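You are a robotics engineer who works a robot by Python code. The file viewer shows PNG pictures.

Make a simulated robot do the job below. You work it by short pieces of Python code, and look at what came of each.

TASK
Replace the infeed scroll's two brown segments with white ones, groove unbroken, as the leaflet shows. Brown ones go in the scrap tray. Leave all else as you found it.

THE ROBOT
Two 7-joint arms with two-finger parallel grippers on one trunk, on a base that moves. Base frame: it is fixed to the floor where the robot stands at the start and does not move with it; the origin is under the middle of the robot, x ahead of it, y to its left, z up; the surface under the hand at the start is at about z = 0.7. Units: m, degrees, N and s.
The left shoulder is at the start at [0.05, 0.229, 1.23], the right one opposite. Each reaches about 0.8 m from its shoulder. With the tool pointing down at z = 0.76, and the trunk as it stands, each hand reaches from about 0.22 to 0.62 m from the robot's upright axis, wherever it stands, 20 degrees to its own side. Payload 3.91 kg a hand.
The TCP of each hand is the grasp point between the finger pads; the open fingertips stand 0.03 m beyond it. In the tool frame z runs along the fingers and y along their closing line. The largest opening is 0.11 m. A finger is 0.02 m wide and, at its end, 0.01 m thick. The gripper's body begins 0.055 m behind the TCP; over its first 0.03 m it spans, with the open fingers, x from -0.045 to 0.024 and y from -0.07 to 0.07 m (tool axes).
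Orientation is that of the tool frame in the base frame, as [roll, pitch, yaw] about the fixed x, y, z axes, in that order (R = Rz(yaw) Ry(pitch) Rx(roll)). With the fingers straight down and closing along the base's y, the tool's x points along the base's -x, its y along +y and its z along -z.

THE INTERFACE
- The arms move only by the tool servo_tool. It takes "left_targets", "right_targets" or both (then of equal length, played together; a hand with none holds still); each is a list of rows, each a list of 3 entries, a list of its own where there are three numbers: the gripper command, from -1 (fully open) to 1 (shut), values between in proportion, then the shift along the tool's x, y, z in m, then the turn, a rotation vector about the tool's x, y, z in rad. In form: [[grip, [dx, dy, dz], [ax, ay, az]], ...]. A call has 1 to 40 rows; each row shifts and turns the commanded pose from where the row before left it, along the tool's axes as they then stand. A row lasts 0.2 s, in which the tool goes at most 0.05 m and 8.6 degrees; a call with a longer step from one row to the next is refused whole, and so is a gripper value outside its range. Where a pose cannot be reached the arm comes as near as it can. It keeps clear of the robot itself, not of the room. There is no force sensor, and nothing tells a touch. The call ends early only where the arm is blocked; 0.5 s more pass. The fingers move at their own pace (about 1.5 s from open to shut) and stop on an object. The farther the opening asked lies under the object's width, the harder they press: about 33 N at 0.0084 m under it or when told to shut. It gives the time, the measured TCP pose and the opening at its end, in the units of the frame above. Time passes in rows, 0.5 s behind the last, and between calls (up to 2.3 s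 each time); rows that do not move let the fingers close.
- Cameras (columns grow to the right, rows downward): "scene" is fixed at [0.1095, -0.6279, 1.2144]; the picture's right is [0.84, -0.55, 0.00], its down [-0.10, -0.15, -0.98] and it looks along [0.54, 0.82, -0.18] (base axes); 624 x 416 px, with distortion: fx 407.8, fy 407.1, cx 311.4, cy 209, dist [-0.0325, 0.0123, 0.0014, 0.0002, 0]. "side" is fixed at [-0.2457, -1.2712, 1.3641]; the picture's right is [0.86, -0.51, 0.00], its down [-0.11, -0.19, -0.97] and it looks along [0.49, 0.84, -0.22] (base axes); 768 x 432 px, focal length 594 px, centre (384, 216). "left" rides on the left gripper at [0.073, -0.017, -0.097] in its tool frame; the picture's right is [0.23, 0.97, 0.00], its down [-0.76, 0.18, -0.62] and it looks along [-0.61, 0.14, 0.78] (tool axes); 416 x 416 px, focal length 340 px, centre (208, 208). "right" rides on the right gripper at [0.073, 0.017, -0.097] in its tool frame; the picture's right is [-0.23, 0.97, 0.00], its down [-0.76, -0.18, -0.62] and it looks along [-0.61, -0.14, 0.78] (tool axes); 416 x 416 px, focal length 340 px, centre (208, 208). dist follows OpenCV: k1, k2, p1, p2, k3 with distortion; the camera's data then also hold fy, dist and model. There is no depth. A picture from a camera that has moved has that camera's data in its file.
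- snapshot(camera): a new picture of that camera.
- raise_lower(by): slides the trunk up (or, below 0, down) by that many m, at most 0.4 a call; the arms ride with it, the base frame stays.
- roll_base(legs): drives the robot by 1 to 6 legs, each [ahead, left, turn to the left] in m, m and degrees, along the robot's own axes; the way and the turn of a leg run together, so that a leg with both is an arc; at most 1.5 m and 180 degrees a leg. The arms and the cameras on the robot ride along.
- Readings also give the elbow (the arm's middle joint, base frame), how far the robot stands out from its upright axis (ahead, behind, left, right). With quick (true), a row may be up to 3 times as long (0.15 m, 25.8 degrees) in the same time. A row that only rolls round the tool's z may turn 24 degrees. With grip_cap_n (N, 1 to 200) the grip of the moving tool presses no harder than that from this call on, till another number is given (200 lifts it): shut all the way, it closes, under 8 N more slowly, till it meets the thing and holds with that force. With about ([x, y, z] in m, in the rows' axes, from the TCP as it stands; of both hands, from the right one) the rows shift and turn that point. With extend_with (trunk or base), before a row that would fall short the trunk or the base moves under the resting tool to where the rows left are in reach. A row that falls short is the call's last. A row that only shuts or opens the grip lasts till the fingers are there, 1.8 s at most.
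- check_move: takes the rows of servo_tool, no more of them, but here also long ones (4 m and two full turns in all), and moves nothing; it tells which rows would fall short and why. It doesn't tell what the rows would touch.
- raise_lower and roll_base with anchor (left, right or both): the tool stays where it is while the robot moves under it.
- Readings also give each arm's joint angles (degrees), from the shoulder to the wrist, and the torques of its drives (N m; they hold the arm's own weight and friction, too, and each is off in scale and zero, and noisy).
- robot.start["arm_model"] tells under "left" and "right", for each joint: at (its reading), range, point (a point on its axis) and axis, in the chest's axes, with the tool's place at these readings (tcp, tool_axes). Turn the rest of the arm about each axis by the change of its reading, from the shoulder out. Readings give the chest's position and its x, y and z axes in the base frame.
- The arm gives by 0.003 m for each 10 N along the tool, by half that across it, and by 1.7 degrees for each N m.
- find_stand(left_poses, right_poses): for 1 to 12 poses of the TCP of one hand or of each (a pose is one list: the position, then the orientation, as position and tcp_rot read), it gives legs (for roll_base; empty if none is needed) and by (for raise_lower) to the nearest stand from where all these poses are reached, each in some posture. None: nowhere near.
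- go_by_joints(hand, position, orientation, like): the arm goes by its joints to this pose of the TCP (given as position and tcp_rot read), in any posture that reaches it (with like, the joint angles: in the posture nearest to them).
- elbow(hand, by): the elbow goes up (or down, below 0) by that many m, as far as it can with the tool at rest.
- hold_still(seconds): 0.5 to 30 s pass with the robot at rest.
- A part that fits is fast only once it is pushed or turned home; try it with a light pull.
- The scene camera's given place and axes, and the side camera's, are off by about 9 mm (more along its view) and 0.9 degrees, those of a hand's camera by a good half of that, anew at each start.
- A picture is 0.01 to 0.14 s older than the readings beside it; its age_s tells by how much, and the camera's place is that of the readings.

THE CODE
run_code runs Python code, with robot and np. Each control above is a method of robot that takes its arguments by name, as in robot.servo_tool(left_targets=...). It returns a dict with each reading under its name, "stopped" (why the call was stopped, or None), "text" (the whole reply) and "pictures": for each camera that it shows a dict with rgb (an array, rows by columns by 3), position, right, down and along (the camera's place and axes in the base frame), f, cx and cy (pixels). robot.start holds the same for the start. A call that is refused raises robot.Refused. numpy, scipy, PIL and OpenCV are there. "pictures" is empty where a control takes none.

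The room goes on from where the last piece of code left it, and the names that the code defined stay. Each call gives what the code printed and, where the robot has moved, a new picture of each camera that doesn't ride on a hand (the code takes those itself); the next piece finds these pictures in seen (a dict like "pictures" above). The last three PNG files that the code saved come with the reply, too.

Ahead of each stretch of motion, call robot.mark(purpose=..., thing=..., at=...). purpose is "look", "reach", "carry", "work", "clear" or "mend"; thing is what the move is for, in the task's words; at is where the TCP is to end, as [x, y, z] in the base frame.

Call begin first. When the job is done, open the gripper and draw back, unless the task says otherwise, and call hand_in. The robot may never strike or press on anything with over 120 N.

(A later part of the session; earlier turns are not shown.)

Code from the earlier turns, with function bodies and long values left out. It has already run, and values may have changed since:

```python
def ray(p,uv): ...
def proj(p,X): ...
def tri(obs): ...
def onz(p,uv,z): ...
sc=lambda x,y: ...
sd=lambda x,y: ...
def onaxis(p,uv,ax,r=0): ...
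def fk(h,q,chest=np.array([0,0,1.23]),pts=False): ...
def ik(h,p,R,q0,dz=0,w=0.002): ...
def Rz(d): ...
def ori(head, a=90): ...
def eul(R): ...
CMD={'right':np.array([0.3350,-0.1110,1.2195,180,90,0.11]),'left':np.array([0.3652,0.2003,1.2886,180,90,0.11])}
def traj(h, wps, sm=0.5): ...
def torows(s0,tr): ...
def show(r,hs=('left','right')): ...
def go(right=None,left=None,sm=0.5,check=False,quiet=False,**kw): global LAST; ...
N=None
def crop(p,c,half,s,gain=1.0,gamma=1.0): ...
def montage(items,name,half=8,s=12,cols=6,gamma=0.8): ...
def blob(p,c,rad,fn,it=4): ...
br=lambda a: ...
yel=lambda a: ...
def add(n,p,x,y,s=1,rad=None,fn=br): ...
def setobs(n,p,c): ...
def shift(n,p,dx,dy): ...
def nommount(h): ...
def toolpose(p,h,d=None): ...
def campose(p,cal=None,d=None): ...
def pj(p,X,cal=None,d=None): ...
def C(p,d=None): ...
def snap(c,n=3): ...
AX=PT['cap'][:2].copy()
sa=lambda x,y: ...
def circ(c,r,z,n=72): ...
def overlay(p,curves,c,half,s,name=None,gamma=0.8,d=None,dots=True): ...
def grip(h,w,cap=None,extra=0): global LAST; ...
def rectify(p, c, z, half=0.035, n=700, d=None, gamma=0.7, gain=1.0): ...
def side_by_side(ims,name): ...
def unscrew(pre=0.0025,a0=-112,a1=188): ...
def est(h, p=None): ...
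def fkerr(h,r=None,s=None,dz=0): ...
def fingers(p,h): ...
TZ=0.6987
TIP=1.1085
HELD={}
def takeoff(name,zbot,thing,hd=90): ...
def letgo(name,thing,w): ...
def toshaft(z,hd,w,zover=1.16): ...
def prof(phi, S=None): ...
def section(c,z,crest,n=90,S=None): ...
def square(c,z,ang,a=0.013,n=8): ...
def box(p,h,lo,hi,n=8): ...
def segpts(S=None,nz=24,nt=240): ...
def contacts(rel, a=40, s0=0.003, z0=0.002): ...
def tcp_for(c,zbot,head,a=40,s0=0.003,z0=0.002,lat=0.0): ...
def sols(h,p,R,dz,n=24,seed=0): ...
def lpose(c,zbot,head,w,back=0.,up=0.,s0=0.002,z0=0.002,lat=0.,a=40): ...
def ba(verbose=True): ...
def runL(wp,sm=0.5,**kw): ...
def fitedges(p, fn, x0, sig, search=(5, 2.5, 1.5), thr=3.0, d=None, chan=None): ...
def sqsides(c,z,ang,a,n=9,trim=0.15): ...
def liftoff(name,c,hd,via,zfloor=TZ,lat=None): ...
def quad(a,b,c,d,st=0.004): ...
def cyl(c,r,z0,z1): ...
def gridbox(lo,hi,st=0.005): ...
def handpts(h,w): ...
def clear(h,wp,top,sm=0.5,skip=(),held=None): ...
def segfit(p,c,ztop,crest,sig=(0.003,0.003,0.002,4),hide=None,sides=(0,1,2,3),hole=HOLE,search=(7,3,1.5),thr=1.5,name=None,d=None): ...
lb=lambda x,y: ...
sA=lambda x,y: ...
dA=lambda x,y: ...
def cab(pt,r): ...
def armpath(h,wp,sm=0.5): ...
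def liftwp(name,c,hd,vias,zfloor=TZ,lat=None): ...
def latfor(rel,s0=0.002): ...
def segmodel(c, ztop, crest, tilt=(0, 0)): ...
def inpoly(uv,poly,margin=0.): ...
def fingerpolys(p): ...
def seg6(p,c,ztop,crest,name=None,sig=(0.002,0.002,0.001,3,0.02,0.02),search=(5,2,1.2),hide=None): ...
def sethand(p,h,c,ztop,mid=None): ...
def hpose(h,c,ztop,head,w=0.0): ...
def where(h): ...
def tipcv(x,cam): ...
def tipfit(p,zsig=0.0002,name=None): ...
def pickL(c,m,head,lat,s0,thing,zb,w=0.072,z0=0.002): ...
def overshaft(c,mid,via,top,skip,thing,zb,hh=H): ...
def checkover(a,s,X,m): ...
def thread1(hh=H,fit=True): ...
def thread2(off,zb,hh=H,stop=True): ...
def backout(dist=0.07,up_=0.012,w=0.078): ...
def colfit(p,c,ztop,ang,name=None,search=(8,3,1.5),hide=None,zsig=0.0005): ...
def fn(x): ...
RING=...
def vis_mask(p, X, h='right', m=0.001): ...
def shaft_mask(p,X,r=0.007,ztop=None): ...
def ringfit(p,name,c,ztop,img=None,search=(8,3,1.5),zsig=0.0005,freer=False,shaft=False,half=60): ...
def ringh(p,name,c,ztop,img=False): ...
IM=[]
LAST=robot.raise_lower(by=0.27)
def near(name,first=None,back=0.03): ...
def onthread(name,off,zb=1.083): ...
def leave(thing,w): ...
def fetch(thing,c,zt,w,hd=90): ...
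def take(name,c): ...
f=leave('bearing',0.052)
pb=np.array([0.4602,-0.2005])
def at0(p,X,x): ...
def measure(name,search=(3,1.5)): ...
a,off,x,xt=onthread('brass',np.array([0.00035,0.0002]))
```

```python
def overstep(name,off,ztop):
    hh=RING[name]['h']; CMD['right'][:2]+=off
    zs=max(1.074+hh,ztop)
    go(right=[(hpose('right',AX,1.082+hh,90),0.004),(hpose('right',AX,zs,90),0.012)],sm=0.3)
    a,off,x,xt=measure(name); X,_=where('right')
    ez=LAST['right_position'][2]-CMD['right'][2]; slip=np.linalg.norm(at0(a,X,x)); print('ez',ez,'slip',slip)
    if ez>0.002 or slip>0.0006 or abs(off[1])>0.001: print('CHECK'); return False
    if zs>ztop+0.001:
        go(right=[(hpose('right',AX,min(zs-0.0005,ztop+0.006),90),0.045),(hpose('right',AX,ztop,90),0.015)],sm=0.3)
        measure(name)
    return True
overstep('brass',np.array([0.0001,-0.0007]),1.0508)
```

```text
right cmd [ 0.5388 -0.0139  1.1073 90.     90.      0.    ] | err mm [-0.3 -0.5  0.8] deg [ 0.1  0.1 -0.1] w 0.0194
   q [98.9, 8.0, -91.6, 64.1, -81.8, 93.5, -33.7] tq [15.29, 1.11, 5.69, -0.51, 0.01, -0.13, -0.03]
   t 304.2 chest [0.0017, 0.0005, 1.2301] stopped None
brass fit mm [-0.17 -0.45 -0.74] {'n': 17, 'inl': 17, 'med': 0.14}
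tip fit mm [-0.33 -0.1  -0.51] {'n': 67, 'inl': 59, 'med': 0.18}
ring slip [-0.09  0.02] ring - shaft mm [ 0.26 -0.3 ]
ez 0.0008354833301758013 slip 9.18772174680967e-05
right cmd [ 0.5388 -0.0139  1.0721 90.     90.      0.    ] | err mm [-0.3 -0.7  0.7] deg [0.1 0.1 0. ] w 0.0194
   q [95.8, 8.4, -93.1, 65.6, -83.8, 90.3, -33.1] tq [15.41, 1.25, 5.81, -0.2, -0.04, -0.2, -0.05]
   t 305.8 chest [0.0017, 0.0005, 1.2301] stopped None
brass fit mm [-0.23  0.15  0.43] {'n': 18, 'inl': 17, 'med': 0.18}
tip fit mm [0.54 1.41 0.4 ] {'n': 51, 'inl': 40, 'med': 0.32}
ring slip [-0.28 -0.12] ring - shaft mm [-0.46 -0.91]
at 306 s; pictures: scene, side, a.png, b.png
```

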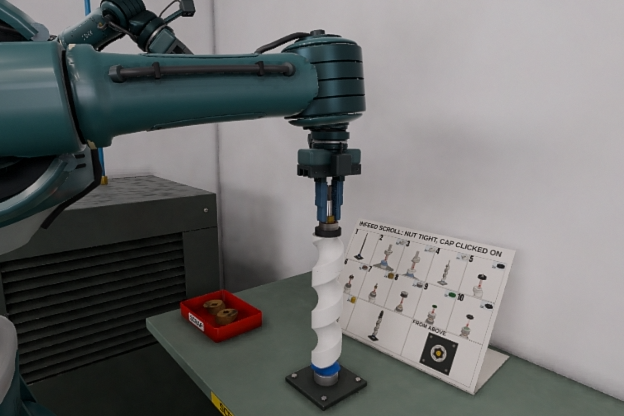

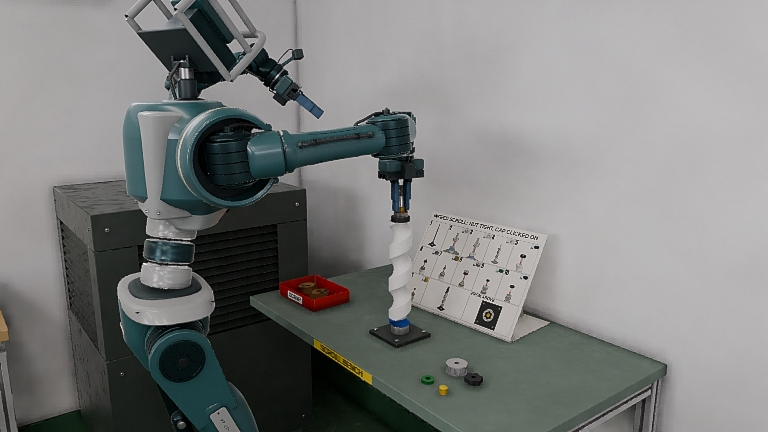

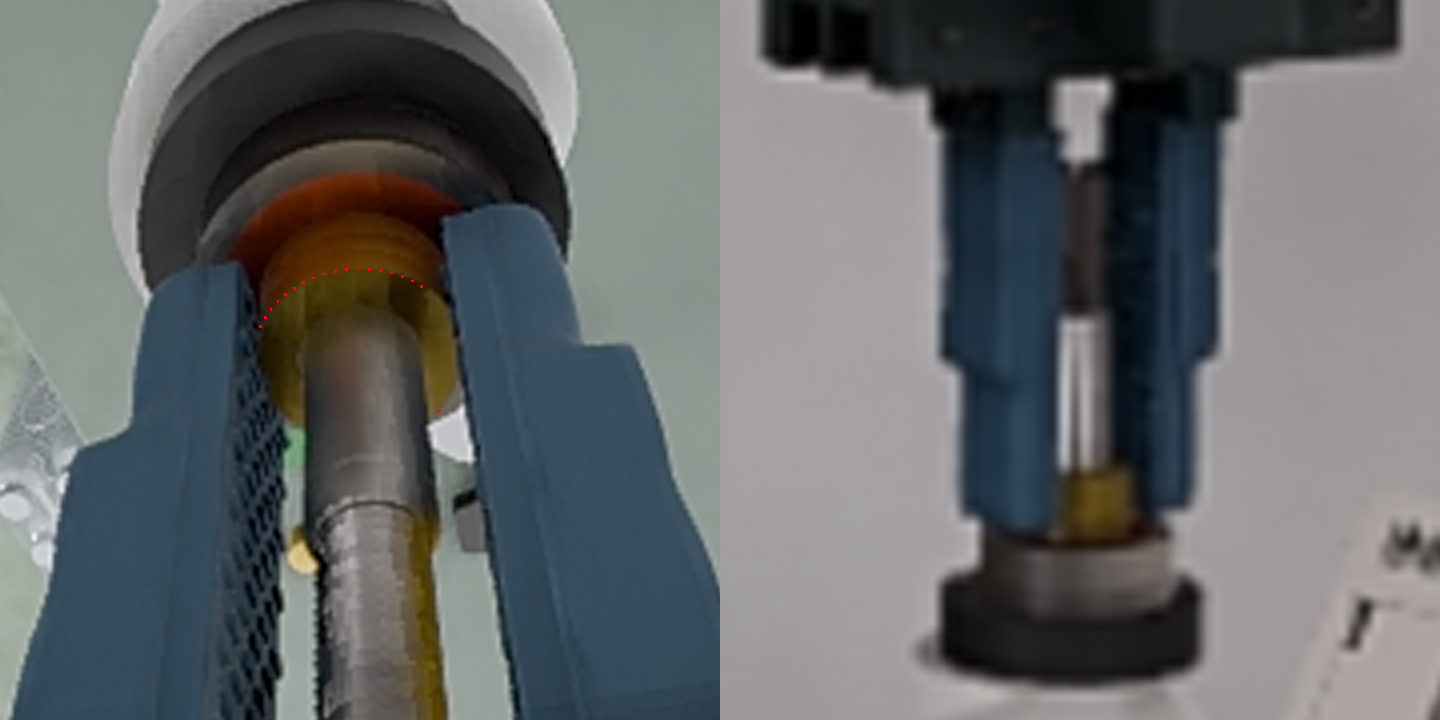

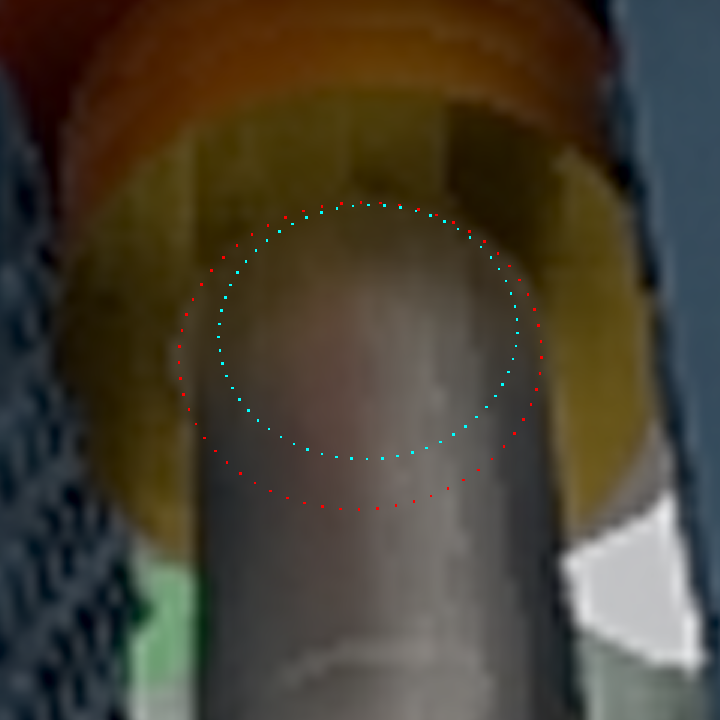

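```python
f=leave('brass spacer',0.038); IM.clear(); ringfit(f,'brass',AX,1.052,img='',zsig=0.001,half=90,shaft=True)
pb=np.array([0.5455,-0.2542])
a=fetch('pulley',pb,0.7304,0.066)
x=ringfit(a,'pulley',pb,TZ+0.020,img='',zsig=0.001,half=90)
side_by_side(IM,'a.png')
```

```text
right cmd [ 0.5388 -0.0139  1.0721 90.     90.      0.038 ] | err mm [-0.3 -0.8  0.5] deg [0.1 0.1 0. ] w 0.0375
   q [95.7, 8.5, -93.1, 65.6, -83.8, 90.3, -33.1] tq [15.8, 0.58, 5.78, -0.29, 0.02, -0.09, -0.01]
   t 306.6 chest [0.0017, 0.0005, 1.2301] stopped None
brass fit mm [-0.02 -0.22 -2.08] {'n': 44, 'inl': 42, 'med': 0.16}
21 rows; every row is in reach
right cmd [ 0.5455 -0.2542  0.7304 90.     90.      0.066 ] | err mm [-0.3  0.1  1.1] deg [-0.2  0.1 -0. ] w 0.0662
   q [61.2, 22.2, -99.8, 41.0, -93.2, 56.7, -67.9] tq [14.37, 2.12, 3.34, 0.13, 0.01, -0.17, -0.02]
   t 311.2 chest [0.0001, 0.001, 1.2327] stopped None
pulley fit mm [ 1.24 -1.56  1.15] {'n': 120, 'inl': 119, 'med': 0.1}
at 311 s; pictures: scene, side, a.png
```

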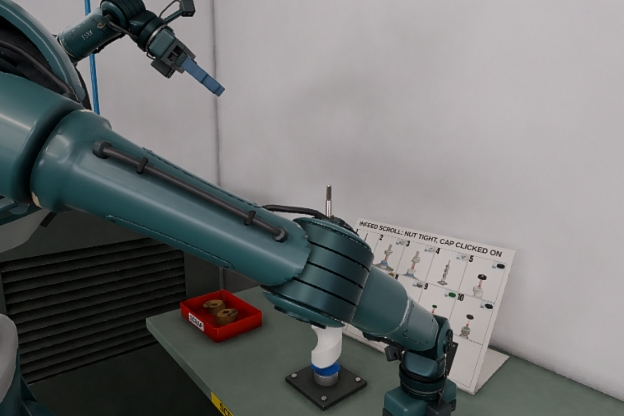

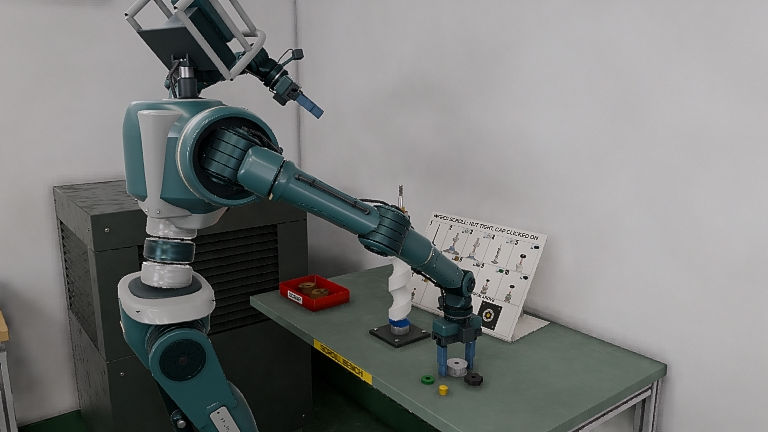

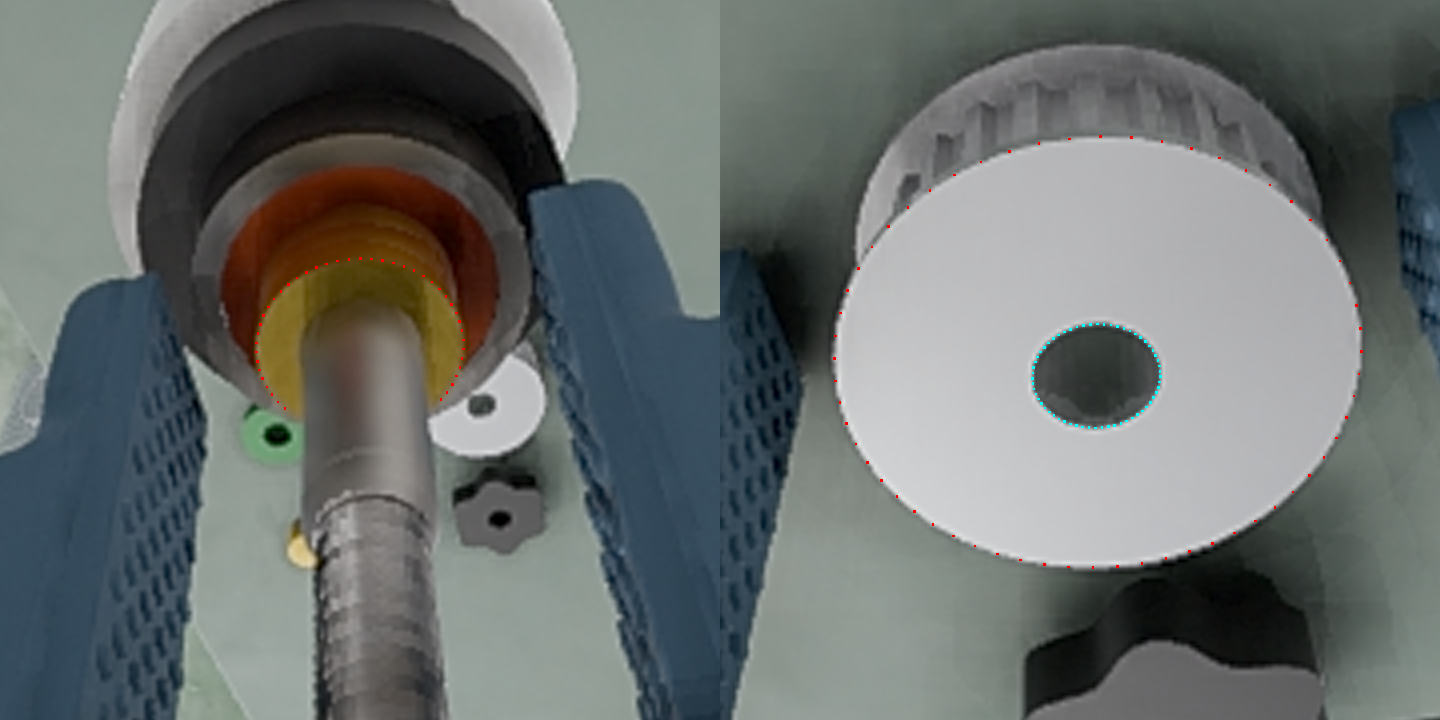

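```python
RING['pulley']['h']=0.022
IM.clear(); a=take('pulley',pb+[0,-0.0015])
robot.mark(purpose='carry',thing='pulley',at=[float(v) for v in hpose('right',AX,1.072,90)[:3]])
a,x,xt=near('pulley',first=[([N,N,0.80,N,N,N],0.14)],back=0.038)
```

```text
right cmd [ 0.5455 -0.2542  0.7304 90.     90.      0.    ] | err mm [-0.2 -0.1  1. ] deg [-0.2  0.1 -0. ] w 0.0481
   q [61.2, 22.2, -99.8, 41.0, -93.2, 56.7, -67.9] tq [14.72, 1.59, 3.37, 0.28, 0.05, -0.09, -0.02]
   t 312.3 chest [0.0001, 0.001, 1.2327] stopped None
pulley fit mm [ 0.06  0.32 -0.76] {'n': 106, 'inl': 103, 'med': 0.1}
in hand {'p': array([-0.0012,  0.0001,  0.0105]), 'rel': None}
16 rows; every row is in reach
right cmd [ 0.5388 -0.0501  1.151  90.     90.      0.    ] | err mm [-0.7  1.2 -0.1] deg [0.1 0.1 0. ] w 0.0481
   q [103.3, 13.0, -90.6, 66.5, -78.8, 97.3, -35.8] tq [15.61, 1.42, 6.13, -0.62, 0.02, -0.16, -0.03]
   t 315.9 chest [-0.0008, 0.0003, 1.2301] stopped None
pulley fit mm [-0.02 -0.03 -0.15] {'n': 103, 'inl': 98, 'med': 0.11}
tip fit mm [ 0.14 -0.17  3.15] {'n': 64, 'inl': 51, 'med': 0.25}
at 316 s; pictures: scene, side, b.png, a.png
```

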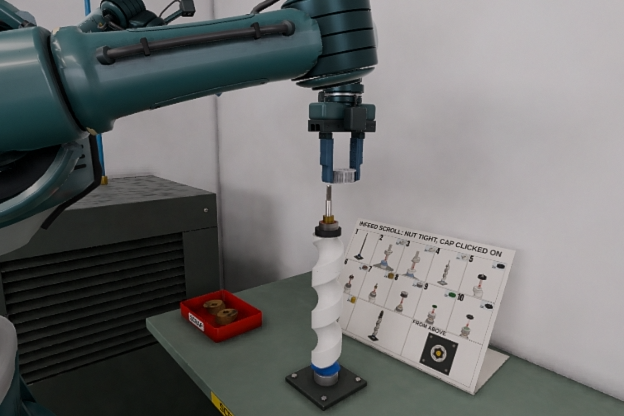

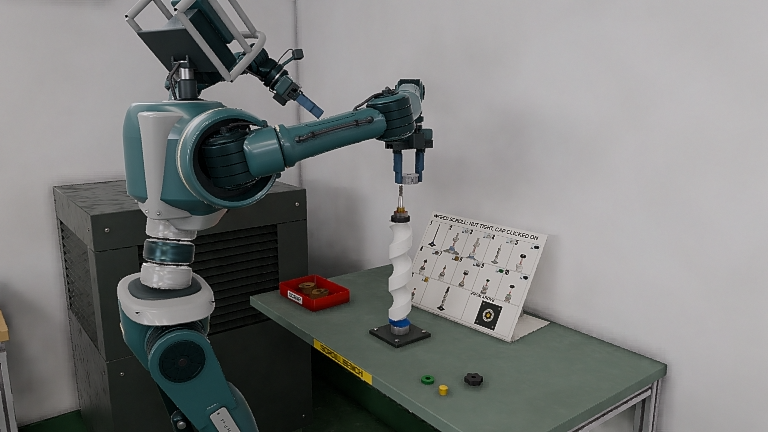

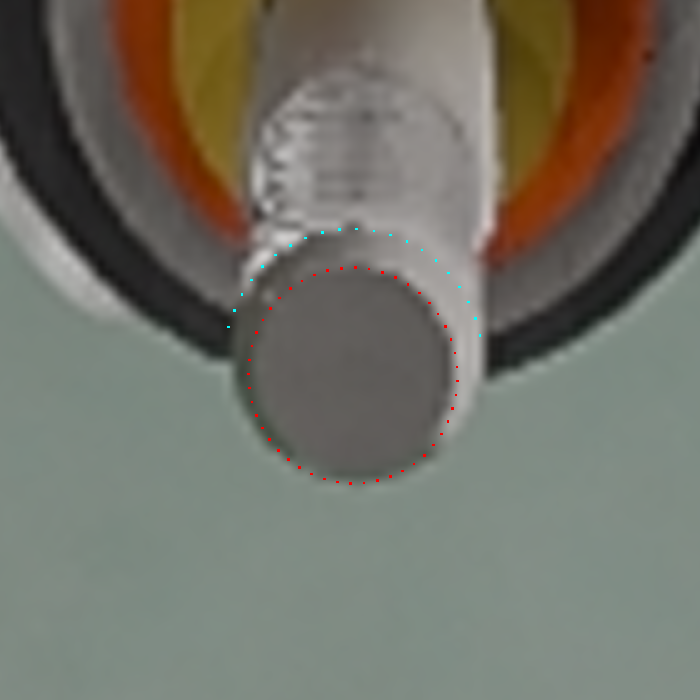

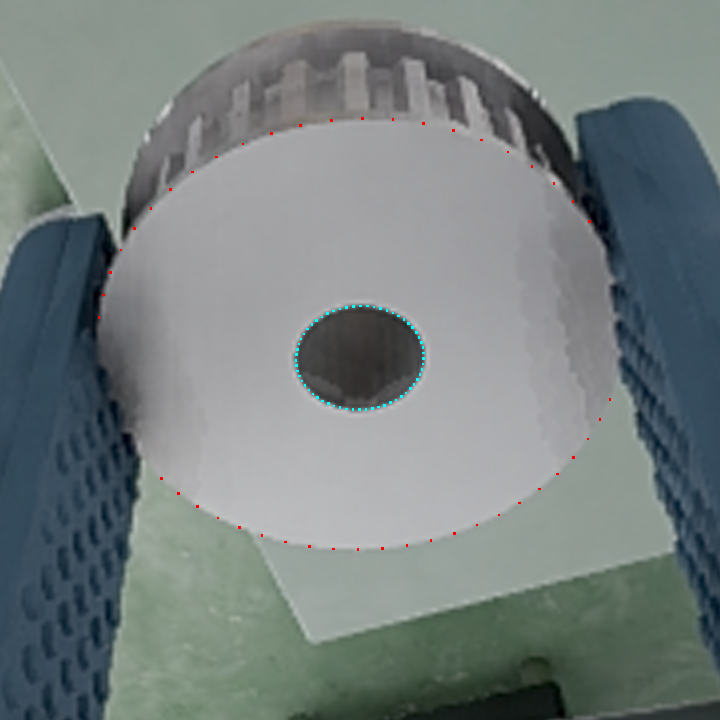

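```python
t0=at0(a,np.r_[AX,TIP],xt); print(t0*1e3)
a,off,x,xt=onthread('pulley',-t0-np.array([0.0,0.0013]),zb=1.082)
```

```text
[-0.1352 -1.0388]
right cmd [ 0.5388 -0.0121  1.1145 90.     90.      0.    ] | err mm [0.  0.9 1.3] deg [0.1 0.1 0. ] w 0.0481
   q [99.9, 7.4, -92.0, 63.4, -80.7, 93.8, -33.9] tq [15.76, 1.67, 5.63, -0.5, 0.01, -0.13, -0.01]
   t 318.5 chest [-0.0008, 0.0003, 1.2301] stopped None
pulley fit mm [-0.03 -0.1  -0.27] {'n': 45, 'inl': 40, 'med': 0.16}
tip fit mm [-0.16 -0.82  0.07] {'n': 60, 'inl': 45, 'med': 0.26}
ring slip [-0.    0.09] ring - shaft mm [0.16 0.87]
at 319 s; pictures: scene, side, a.png, b.png
```

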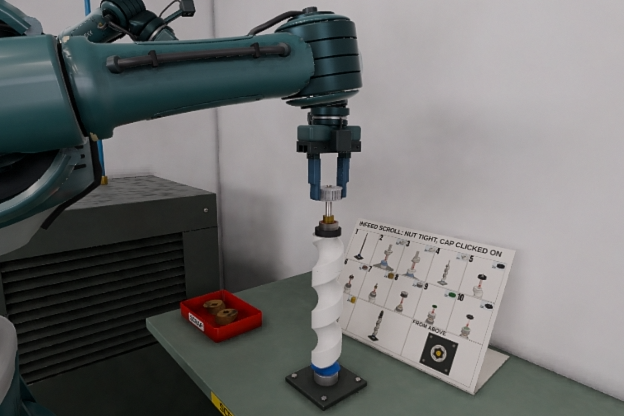

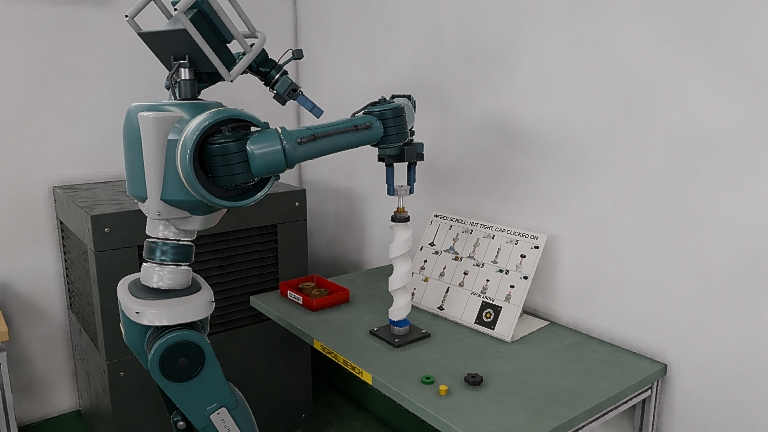

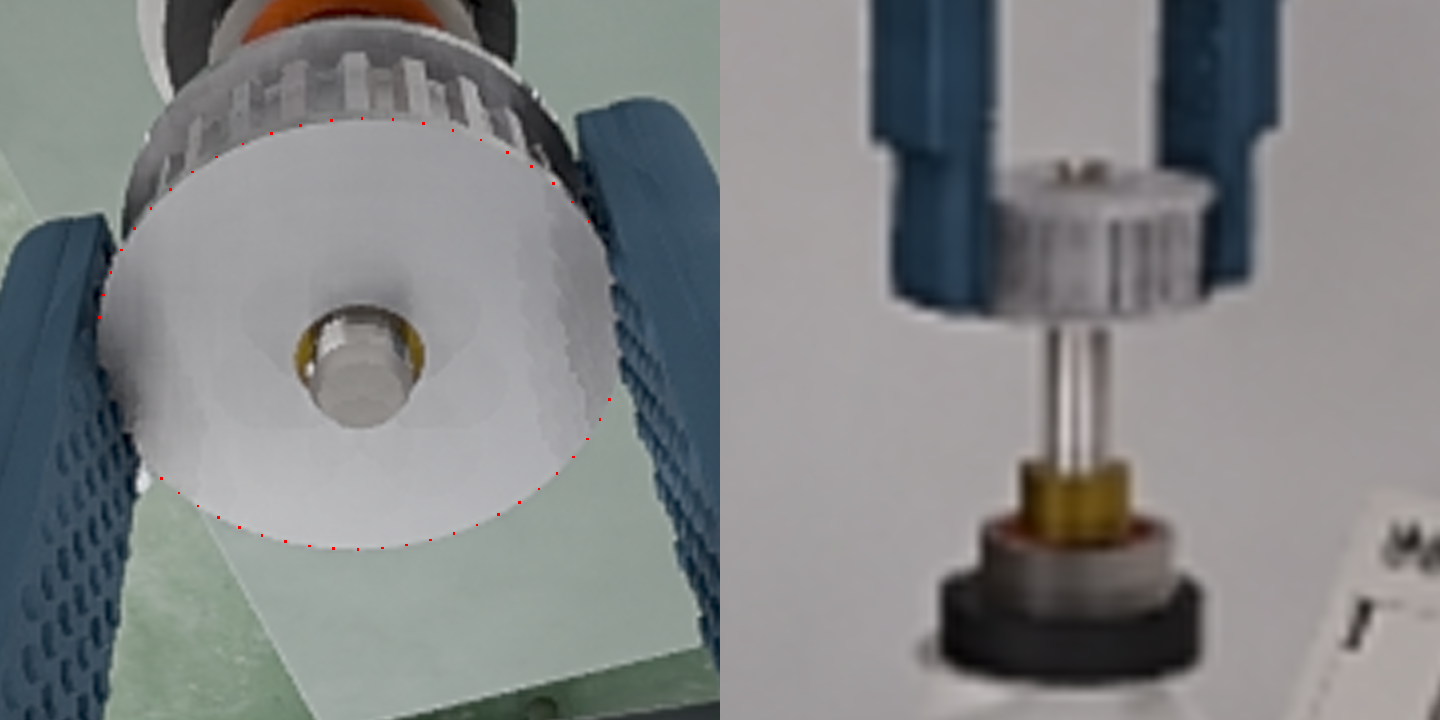

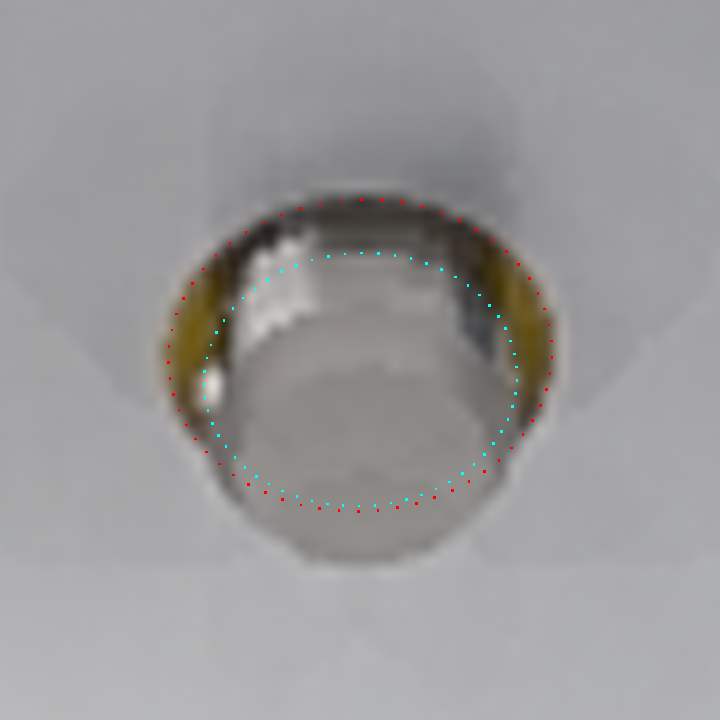

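```python
overstep('pulley',np.array([0.00015,0.0008]),1.0715)
```

```text
right cmd [ 0.5388 -0.0121  1.1065 90.     90.      0.    ] | err mm [-0.5  0.6  0.8] deg [0.1 0.1 0. ] w 0.0481
   q [99.2, 7.8, -92.3, 64.1, -81.2, 93.0, -33.6] tq [15.7, 1.68, 5.77, -0.75, 0.03, -0.15, -0.06]
   t 319.9 chest [-0.0008, 0.0003, 1.2301] stopped None
pulley fit mm [-0.05 -0.11 -0.29] {'n': 45, 'inl': 39, 'med': 0.11}
tip fit mm [ 0.05  0.14 -0.49] {'n': 68, 'inl': 59, 'med': 0.21}
ring slip [-0.02  0.09] ring - shaft mm [-0.11 -0.53]
ez 0.0008369891062807167 slip 9.606116601855473e-05
right cmd [ 0.5388 -0.0121  1.082  90.     90.      0.    ] | err mm [-0.5  0.2  2.4] deg [0.1 0.1 0. ] w 0.0481
   q [97.1, 8.1, -93.3, 65.0, -82.5, 90.9, -33.2] tq [14.46, 0.58, 5.01, -0.63, 0.0, -0.05, -0.04]
   t 321.4 chest [-0.0011, 0.0003, 1.2301] stopped None
pulley fit mm [-0.03 -0.05 -0.21] {'n': 33, 'inl': 28, 'med': 0.2}
tip fit mm [-0.02  0.39 -1.71] {'n': 69, 'inl': 60, 'med': 0.19}
ring slip [-0.01  0.09] ring - shaft mm [-0.27 -2.2 ]
at 321 s; pictures: scene, side, a.png, b.png
```

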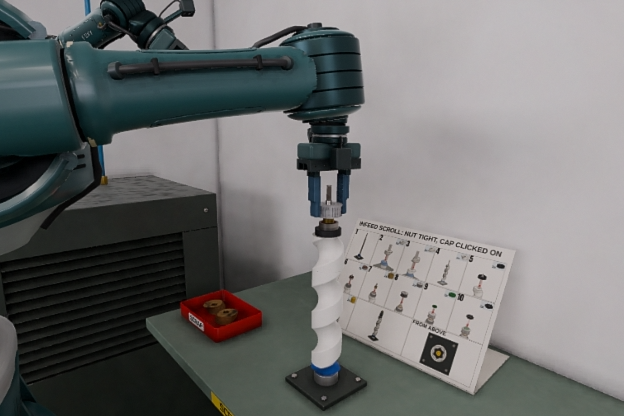

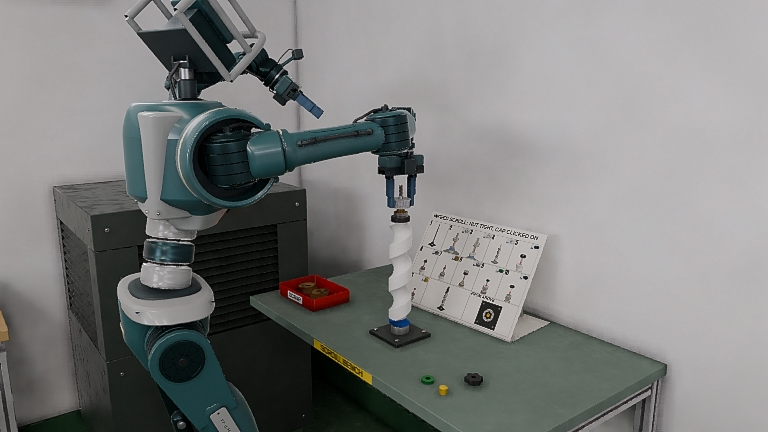

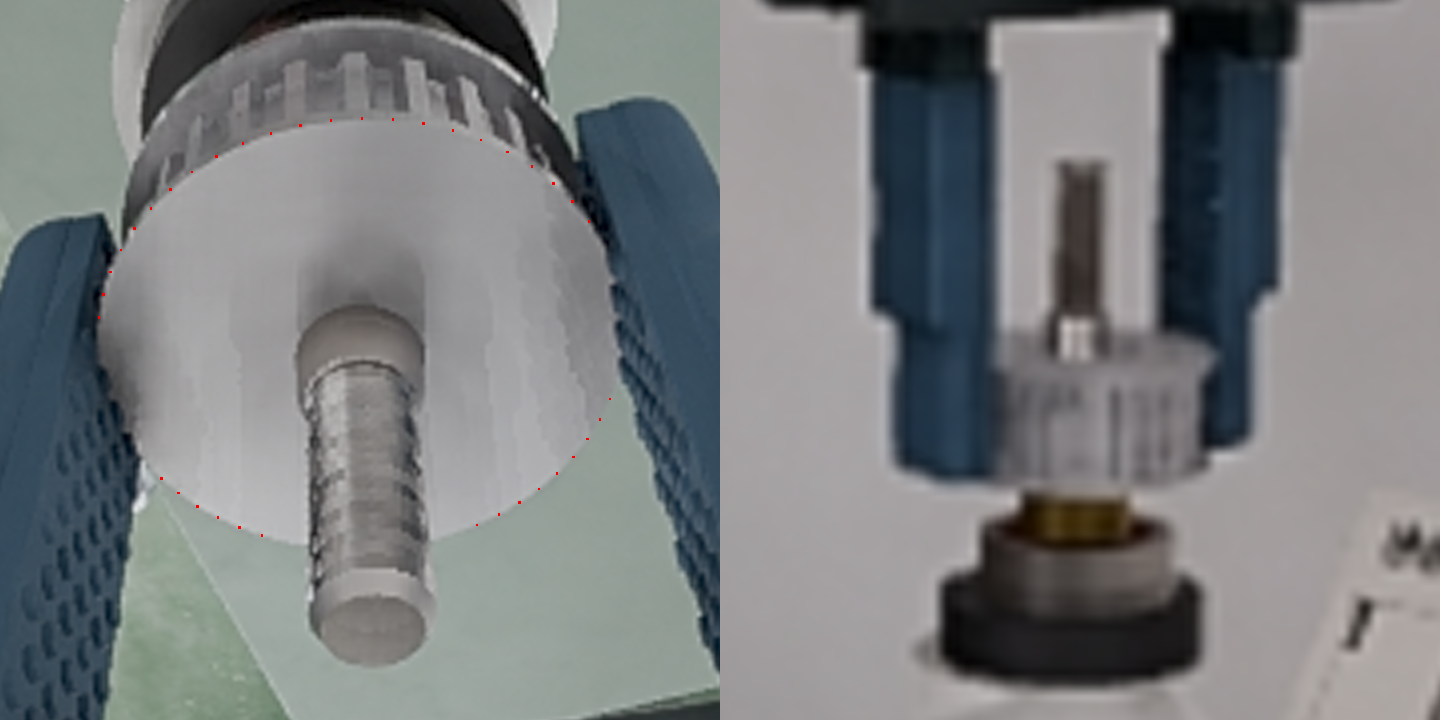

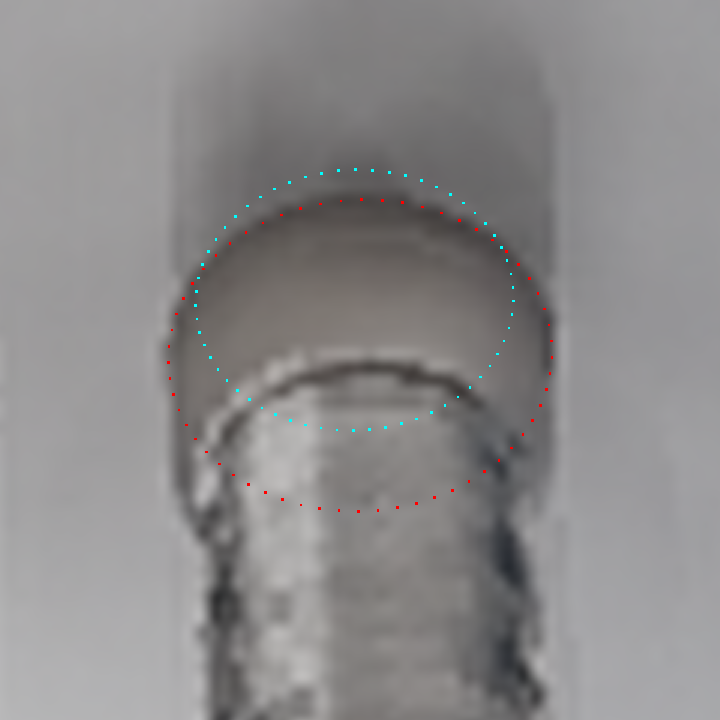

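```python
f=leave('pulley',0.066); IM.clear(); ringfit(f,'pulley',AX,1.0725,img='',zsig=0.001,half=90,shaft=True)
pb=np.array([0.4607,-0.2618])
a=fetch('green washer',pb,0.7303,0.046)
x=ringfit(a,'green',pb,TZ+0.008,img='',zsig=0.001,half=90)
side_by_side(IM,'a.png')
```

```text
right cmd [ 0.5388 -0.0121  1.082  90.     90.      0.066 ] | err mm [-0.6 -0.4  0.6] deg [0.1 0.1 0. ] w 0.066
   q [97.0, 8.1, -93.4, 65.1, -82.6, 90.7, -33.2] tq [16.22, 1.48, 6.09, -0.62, 0.06, -0.09, -0.01]
   t 322.1 chest [-0.001, 0.0003, 1.2301] stopped None
pulley fit mm [0.13 0.13 0.55] {'n': 47, 'inl': 39, 'med': 0.13}
21 rows; every row is in reach
right cmd [ 0.4607 -0.2618  0.7303 90.     90.      0.046 ] | err mm [-0.2 -1.2  0.2] deg [ 0.1 -0.2  0.1] w 0.046
   q [62.7, 38.2, -106.9, 72.6, -103.7, 52.1, -47.6] tq [12.46, 2.19, 4.8, 0.64, -0.03, -0.14, -0.01]
   t 326.7 chest [0.0004, -0.0003, 1.2304] stopped None
green fit mm [-0.44  0.83 -0.5 ] {'n': 120, 'inl': 119, 'med': 0.07}
at 327 s; pictures: scene, side, a.png
```

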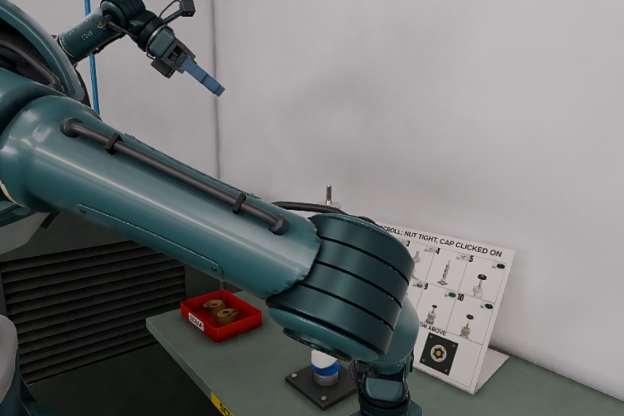

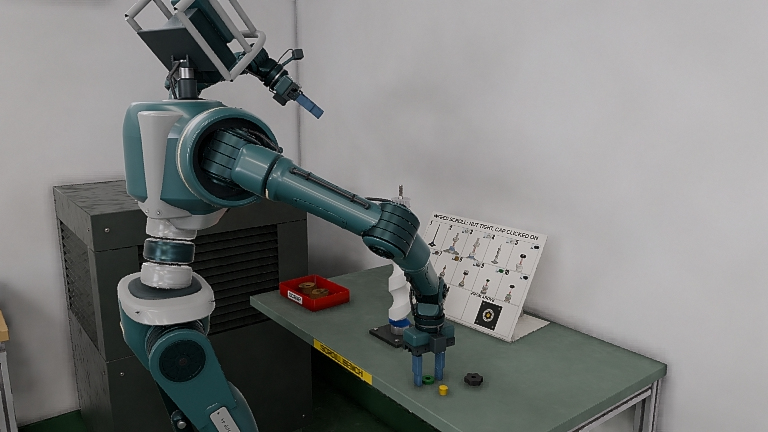

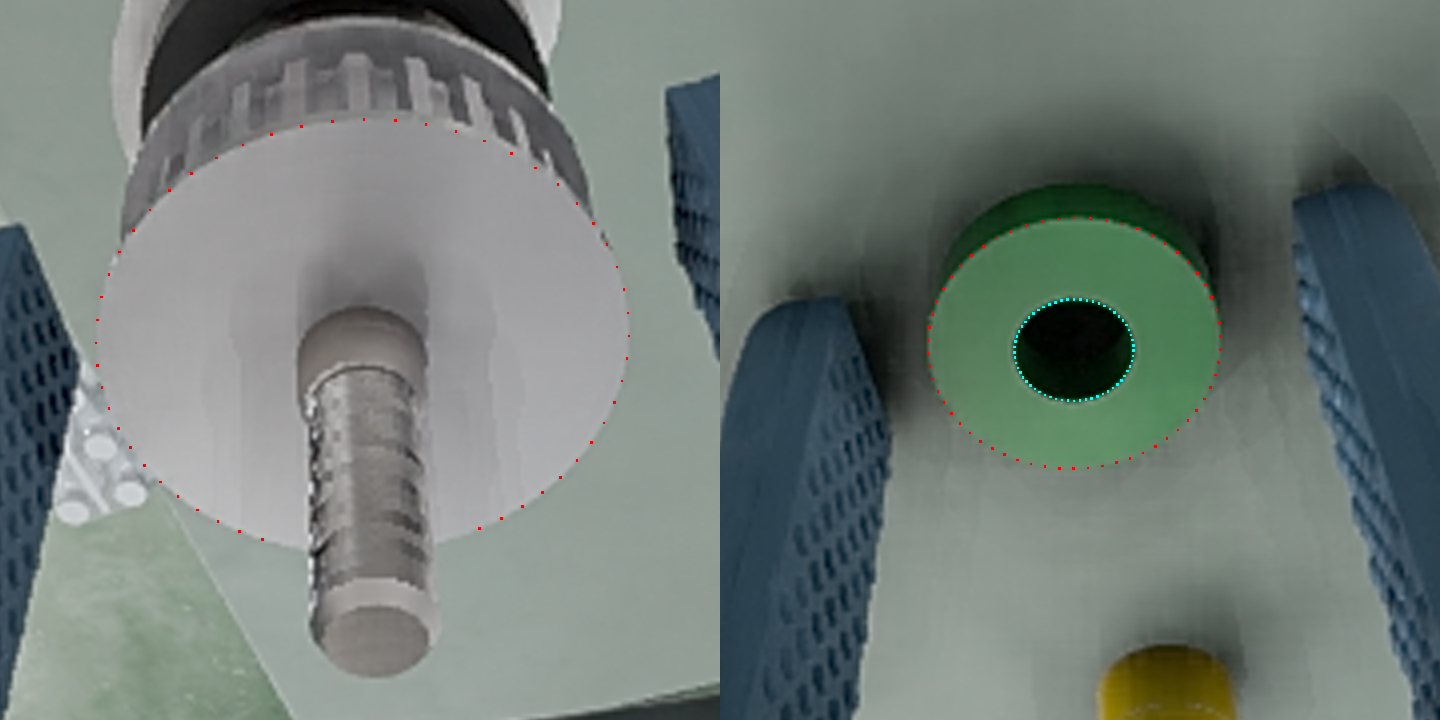

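```python
IM.clear(); a=take('green',pb+[0,0.0008])
robot.mark(purpose='carry',thing='green washer',at=[float(v) for v in hpose('right',AX,1.081,90)[:3]])
a,x,xt=near('green',first=[([N,N,0.80,N,N,N],0.14)],back=0.028)
t0=at0(a,np.r_[AX,TIP],xt); print(t0*1e3)
```

```text
right cmd [ 0.4607 -0.2618  0.7303 90.     90.      0.    ] | err mm [-0.2 -1.2  0.2] deg [ 0.  -0.2  0.1] w 0.0285
   q [62.7, 38.2, -106.9, 72.6, -103.7, 52.1, -47.5] tq [12.29, 2.12, 4.43, 0.85, 0.01, -0.1, -0.02]
   t 327.5 chest [0.0004, -0.0003, 1.2304] stopped None
green fit mm [ 0.03  0.06 -0.38] {'n': 101, 'inl': 100, 'med': 0.05}
in hand {'p': array([0.0009, 0.    , 0.024 ]), 'rel': None}
16 rows; every row is in reach
right cmd [ 0.5388 -0.0421  1.1505 90.     90.      0.    ] | err mm [-1.   0.3  0.8] deg [ 0.  -0.2  0.1] w 0.0285
   q [103.2, 11.7, -90.0, 65.6, -79.4, 97.7, -35.5] tq [15.85, 1.7, 6.05, -0.5, 0.02, -0.06, -0.08]
   t 331.1 chest [-0.001, 0.0001, 1.2258] stopped None
green fit mm [ 0.07  0.03 -0.11] {'n': 92, 'inl': 82, 'med': 0.29}
tip fit mm [-0.06 -0.02  0.09] {'n': 62, 'inl': 54, 'med': 0.21}
[-0.0677 -0.0441]
at 331 s; pictures: scene, side, b.png, a.png
```

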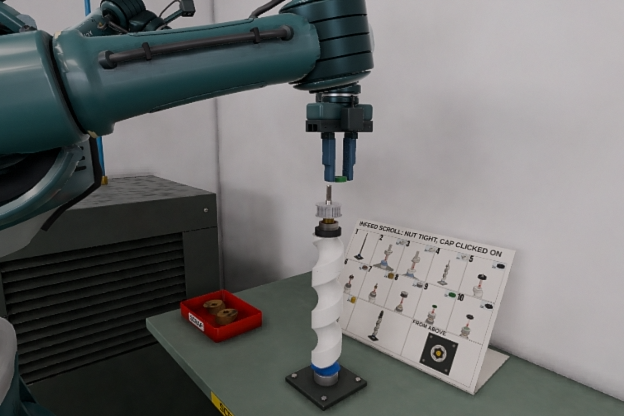

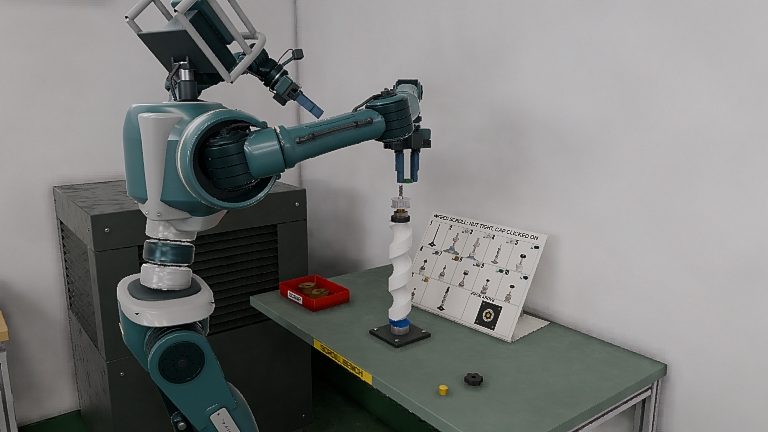

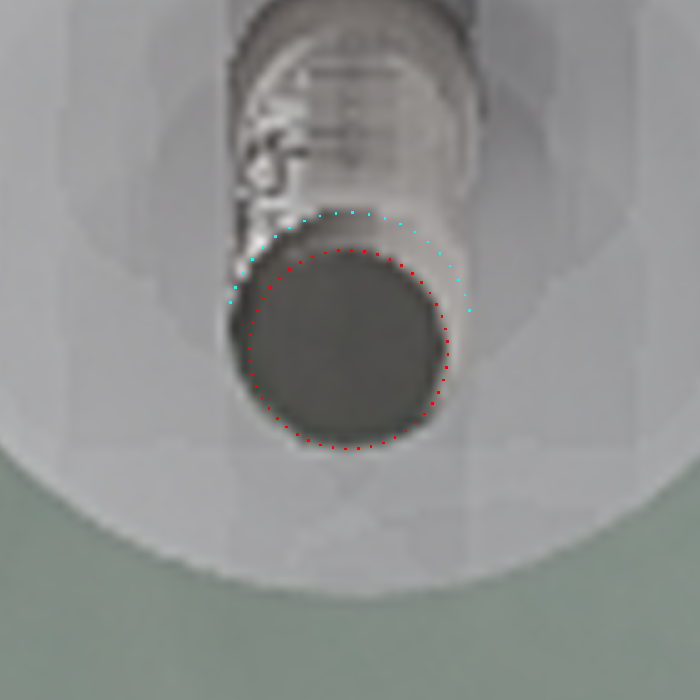

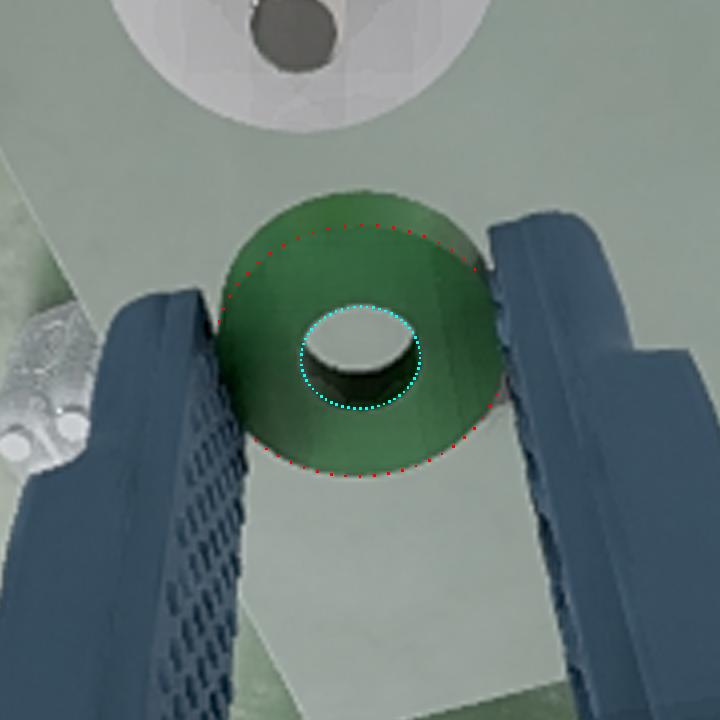

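```python
a,off,x,xt=onthread('green',-t0-np.array([0.0,0.0007]),zb=1.082)
```

```text
right cmd [ 0.5388 -0.0141  1.114  90.     90.      0.    ] | err mm [-0.9  2.3  1.2] deg [ 0.1 -0.2  0.1] w 0.0285
   q [100.0, 7.8, -92.4, 64.2, -80.8, 93.3, -33.7] tq [15.02, 1.0, 5.49, -0.64, -0.05, -0.17, -0.01]
   t 333.4 chest [0.002, -0.0007, 1.2297] stopped None
green fit mm [-0.07 -0.44 -0.72] {'n': 31, 'inl': 27, 'med': 0.1}
tip fit mm [ 0.15 -1.09 -0.53] {'n': 67, 'inl': 60, 'med': 0.17}
ring slip [0.01 0.01] ring - shaft mm [-0.21  0.71]
at 333 s; pictures: scene, side, a.png, b.png
```

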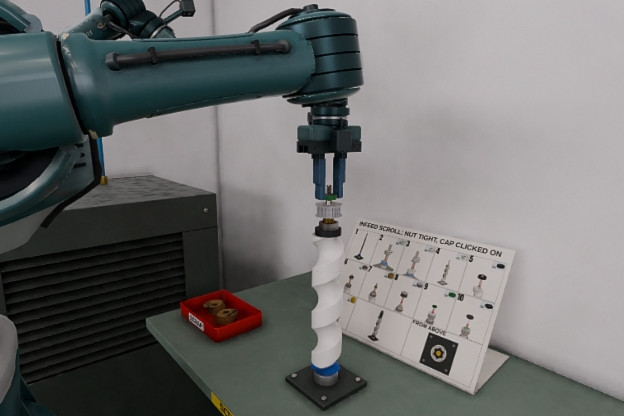

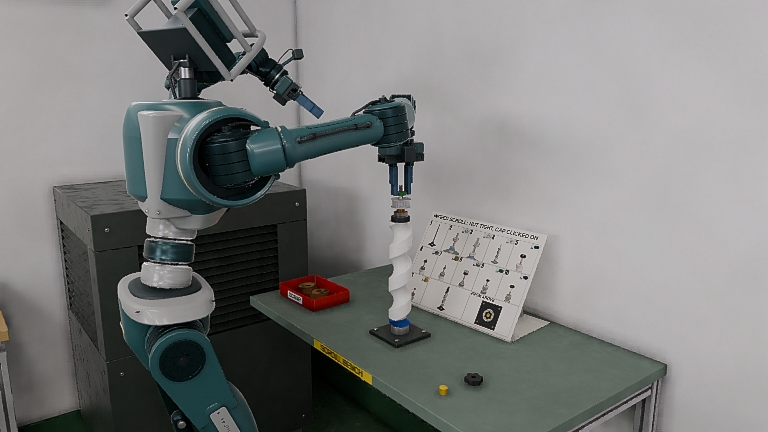

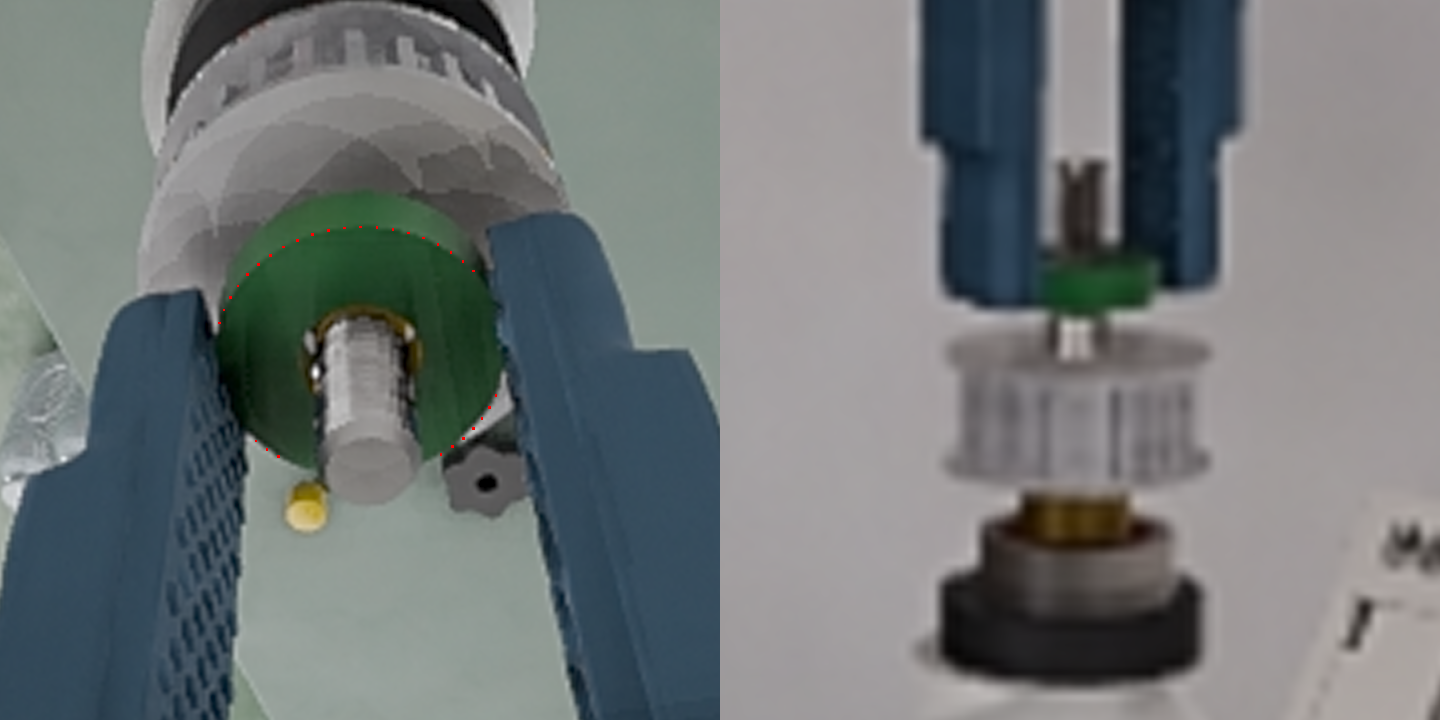

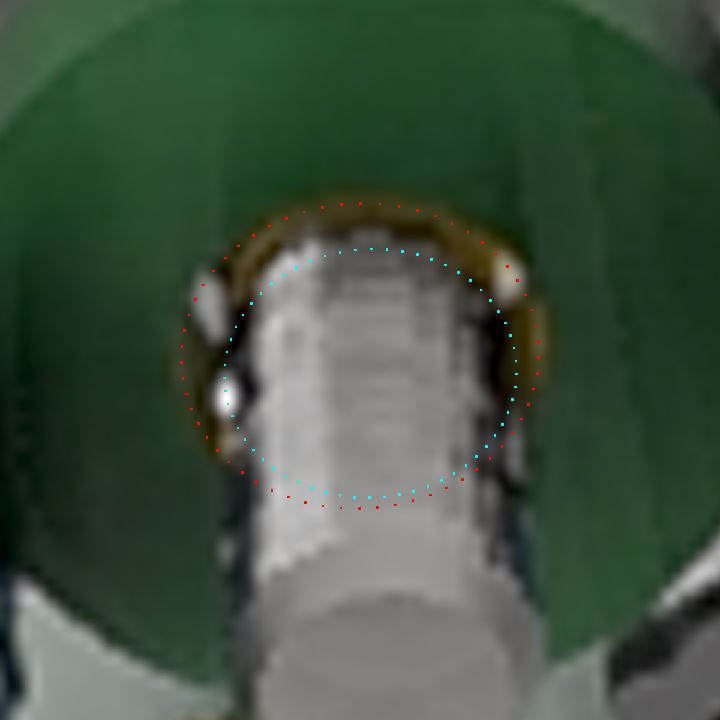

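```python
CMD['right'][:2]+=[-0.0002,0.0009]
go(right=[(hpose('right',AX,1.0895,90),0.004),(hpose('right',AX,1.0800,90),0.012)],sm=0.3)
a,off,x,xt=measure('green')
side_by_side([crop(a,(222,180),70,5,gamma=0.7),crop(HELD['green']['on'],(222,180),70,5,gamma=0.7)],'b.png')
```

```text
right cmd [ 0.5388 -0.0141  1.104  90.     90.      0.    ] | err mm [-0.1  0.4  2.5] deg [ 0.  -0.2  0.1] w 0.0285
   q [99.1, 8.1, -92.8, 64.6, -81.3, 92.5, -33.6] tq [14.96, 1.46, 5.31, -0.5, -0.06, -0.15, -0.04]
   t 334.9 chest [0.002, -0.0007, 1.2297] stopped None
green fit mm [-0.09 -0.65 -1.11] {'n': 29, 'inl': 27, 'med': 0.1}
tip fit mm [-0.15  0.49 -0.72] {'n': 66, 'inl': 57, 'med': 0.25}
ring slip [0.02 0.04] ring - shaft mm [ 0.06 -1.06]
at 335 s; pictures: scene, side, a.png, b.png
```

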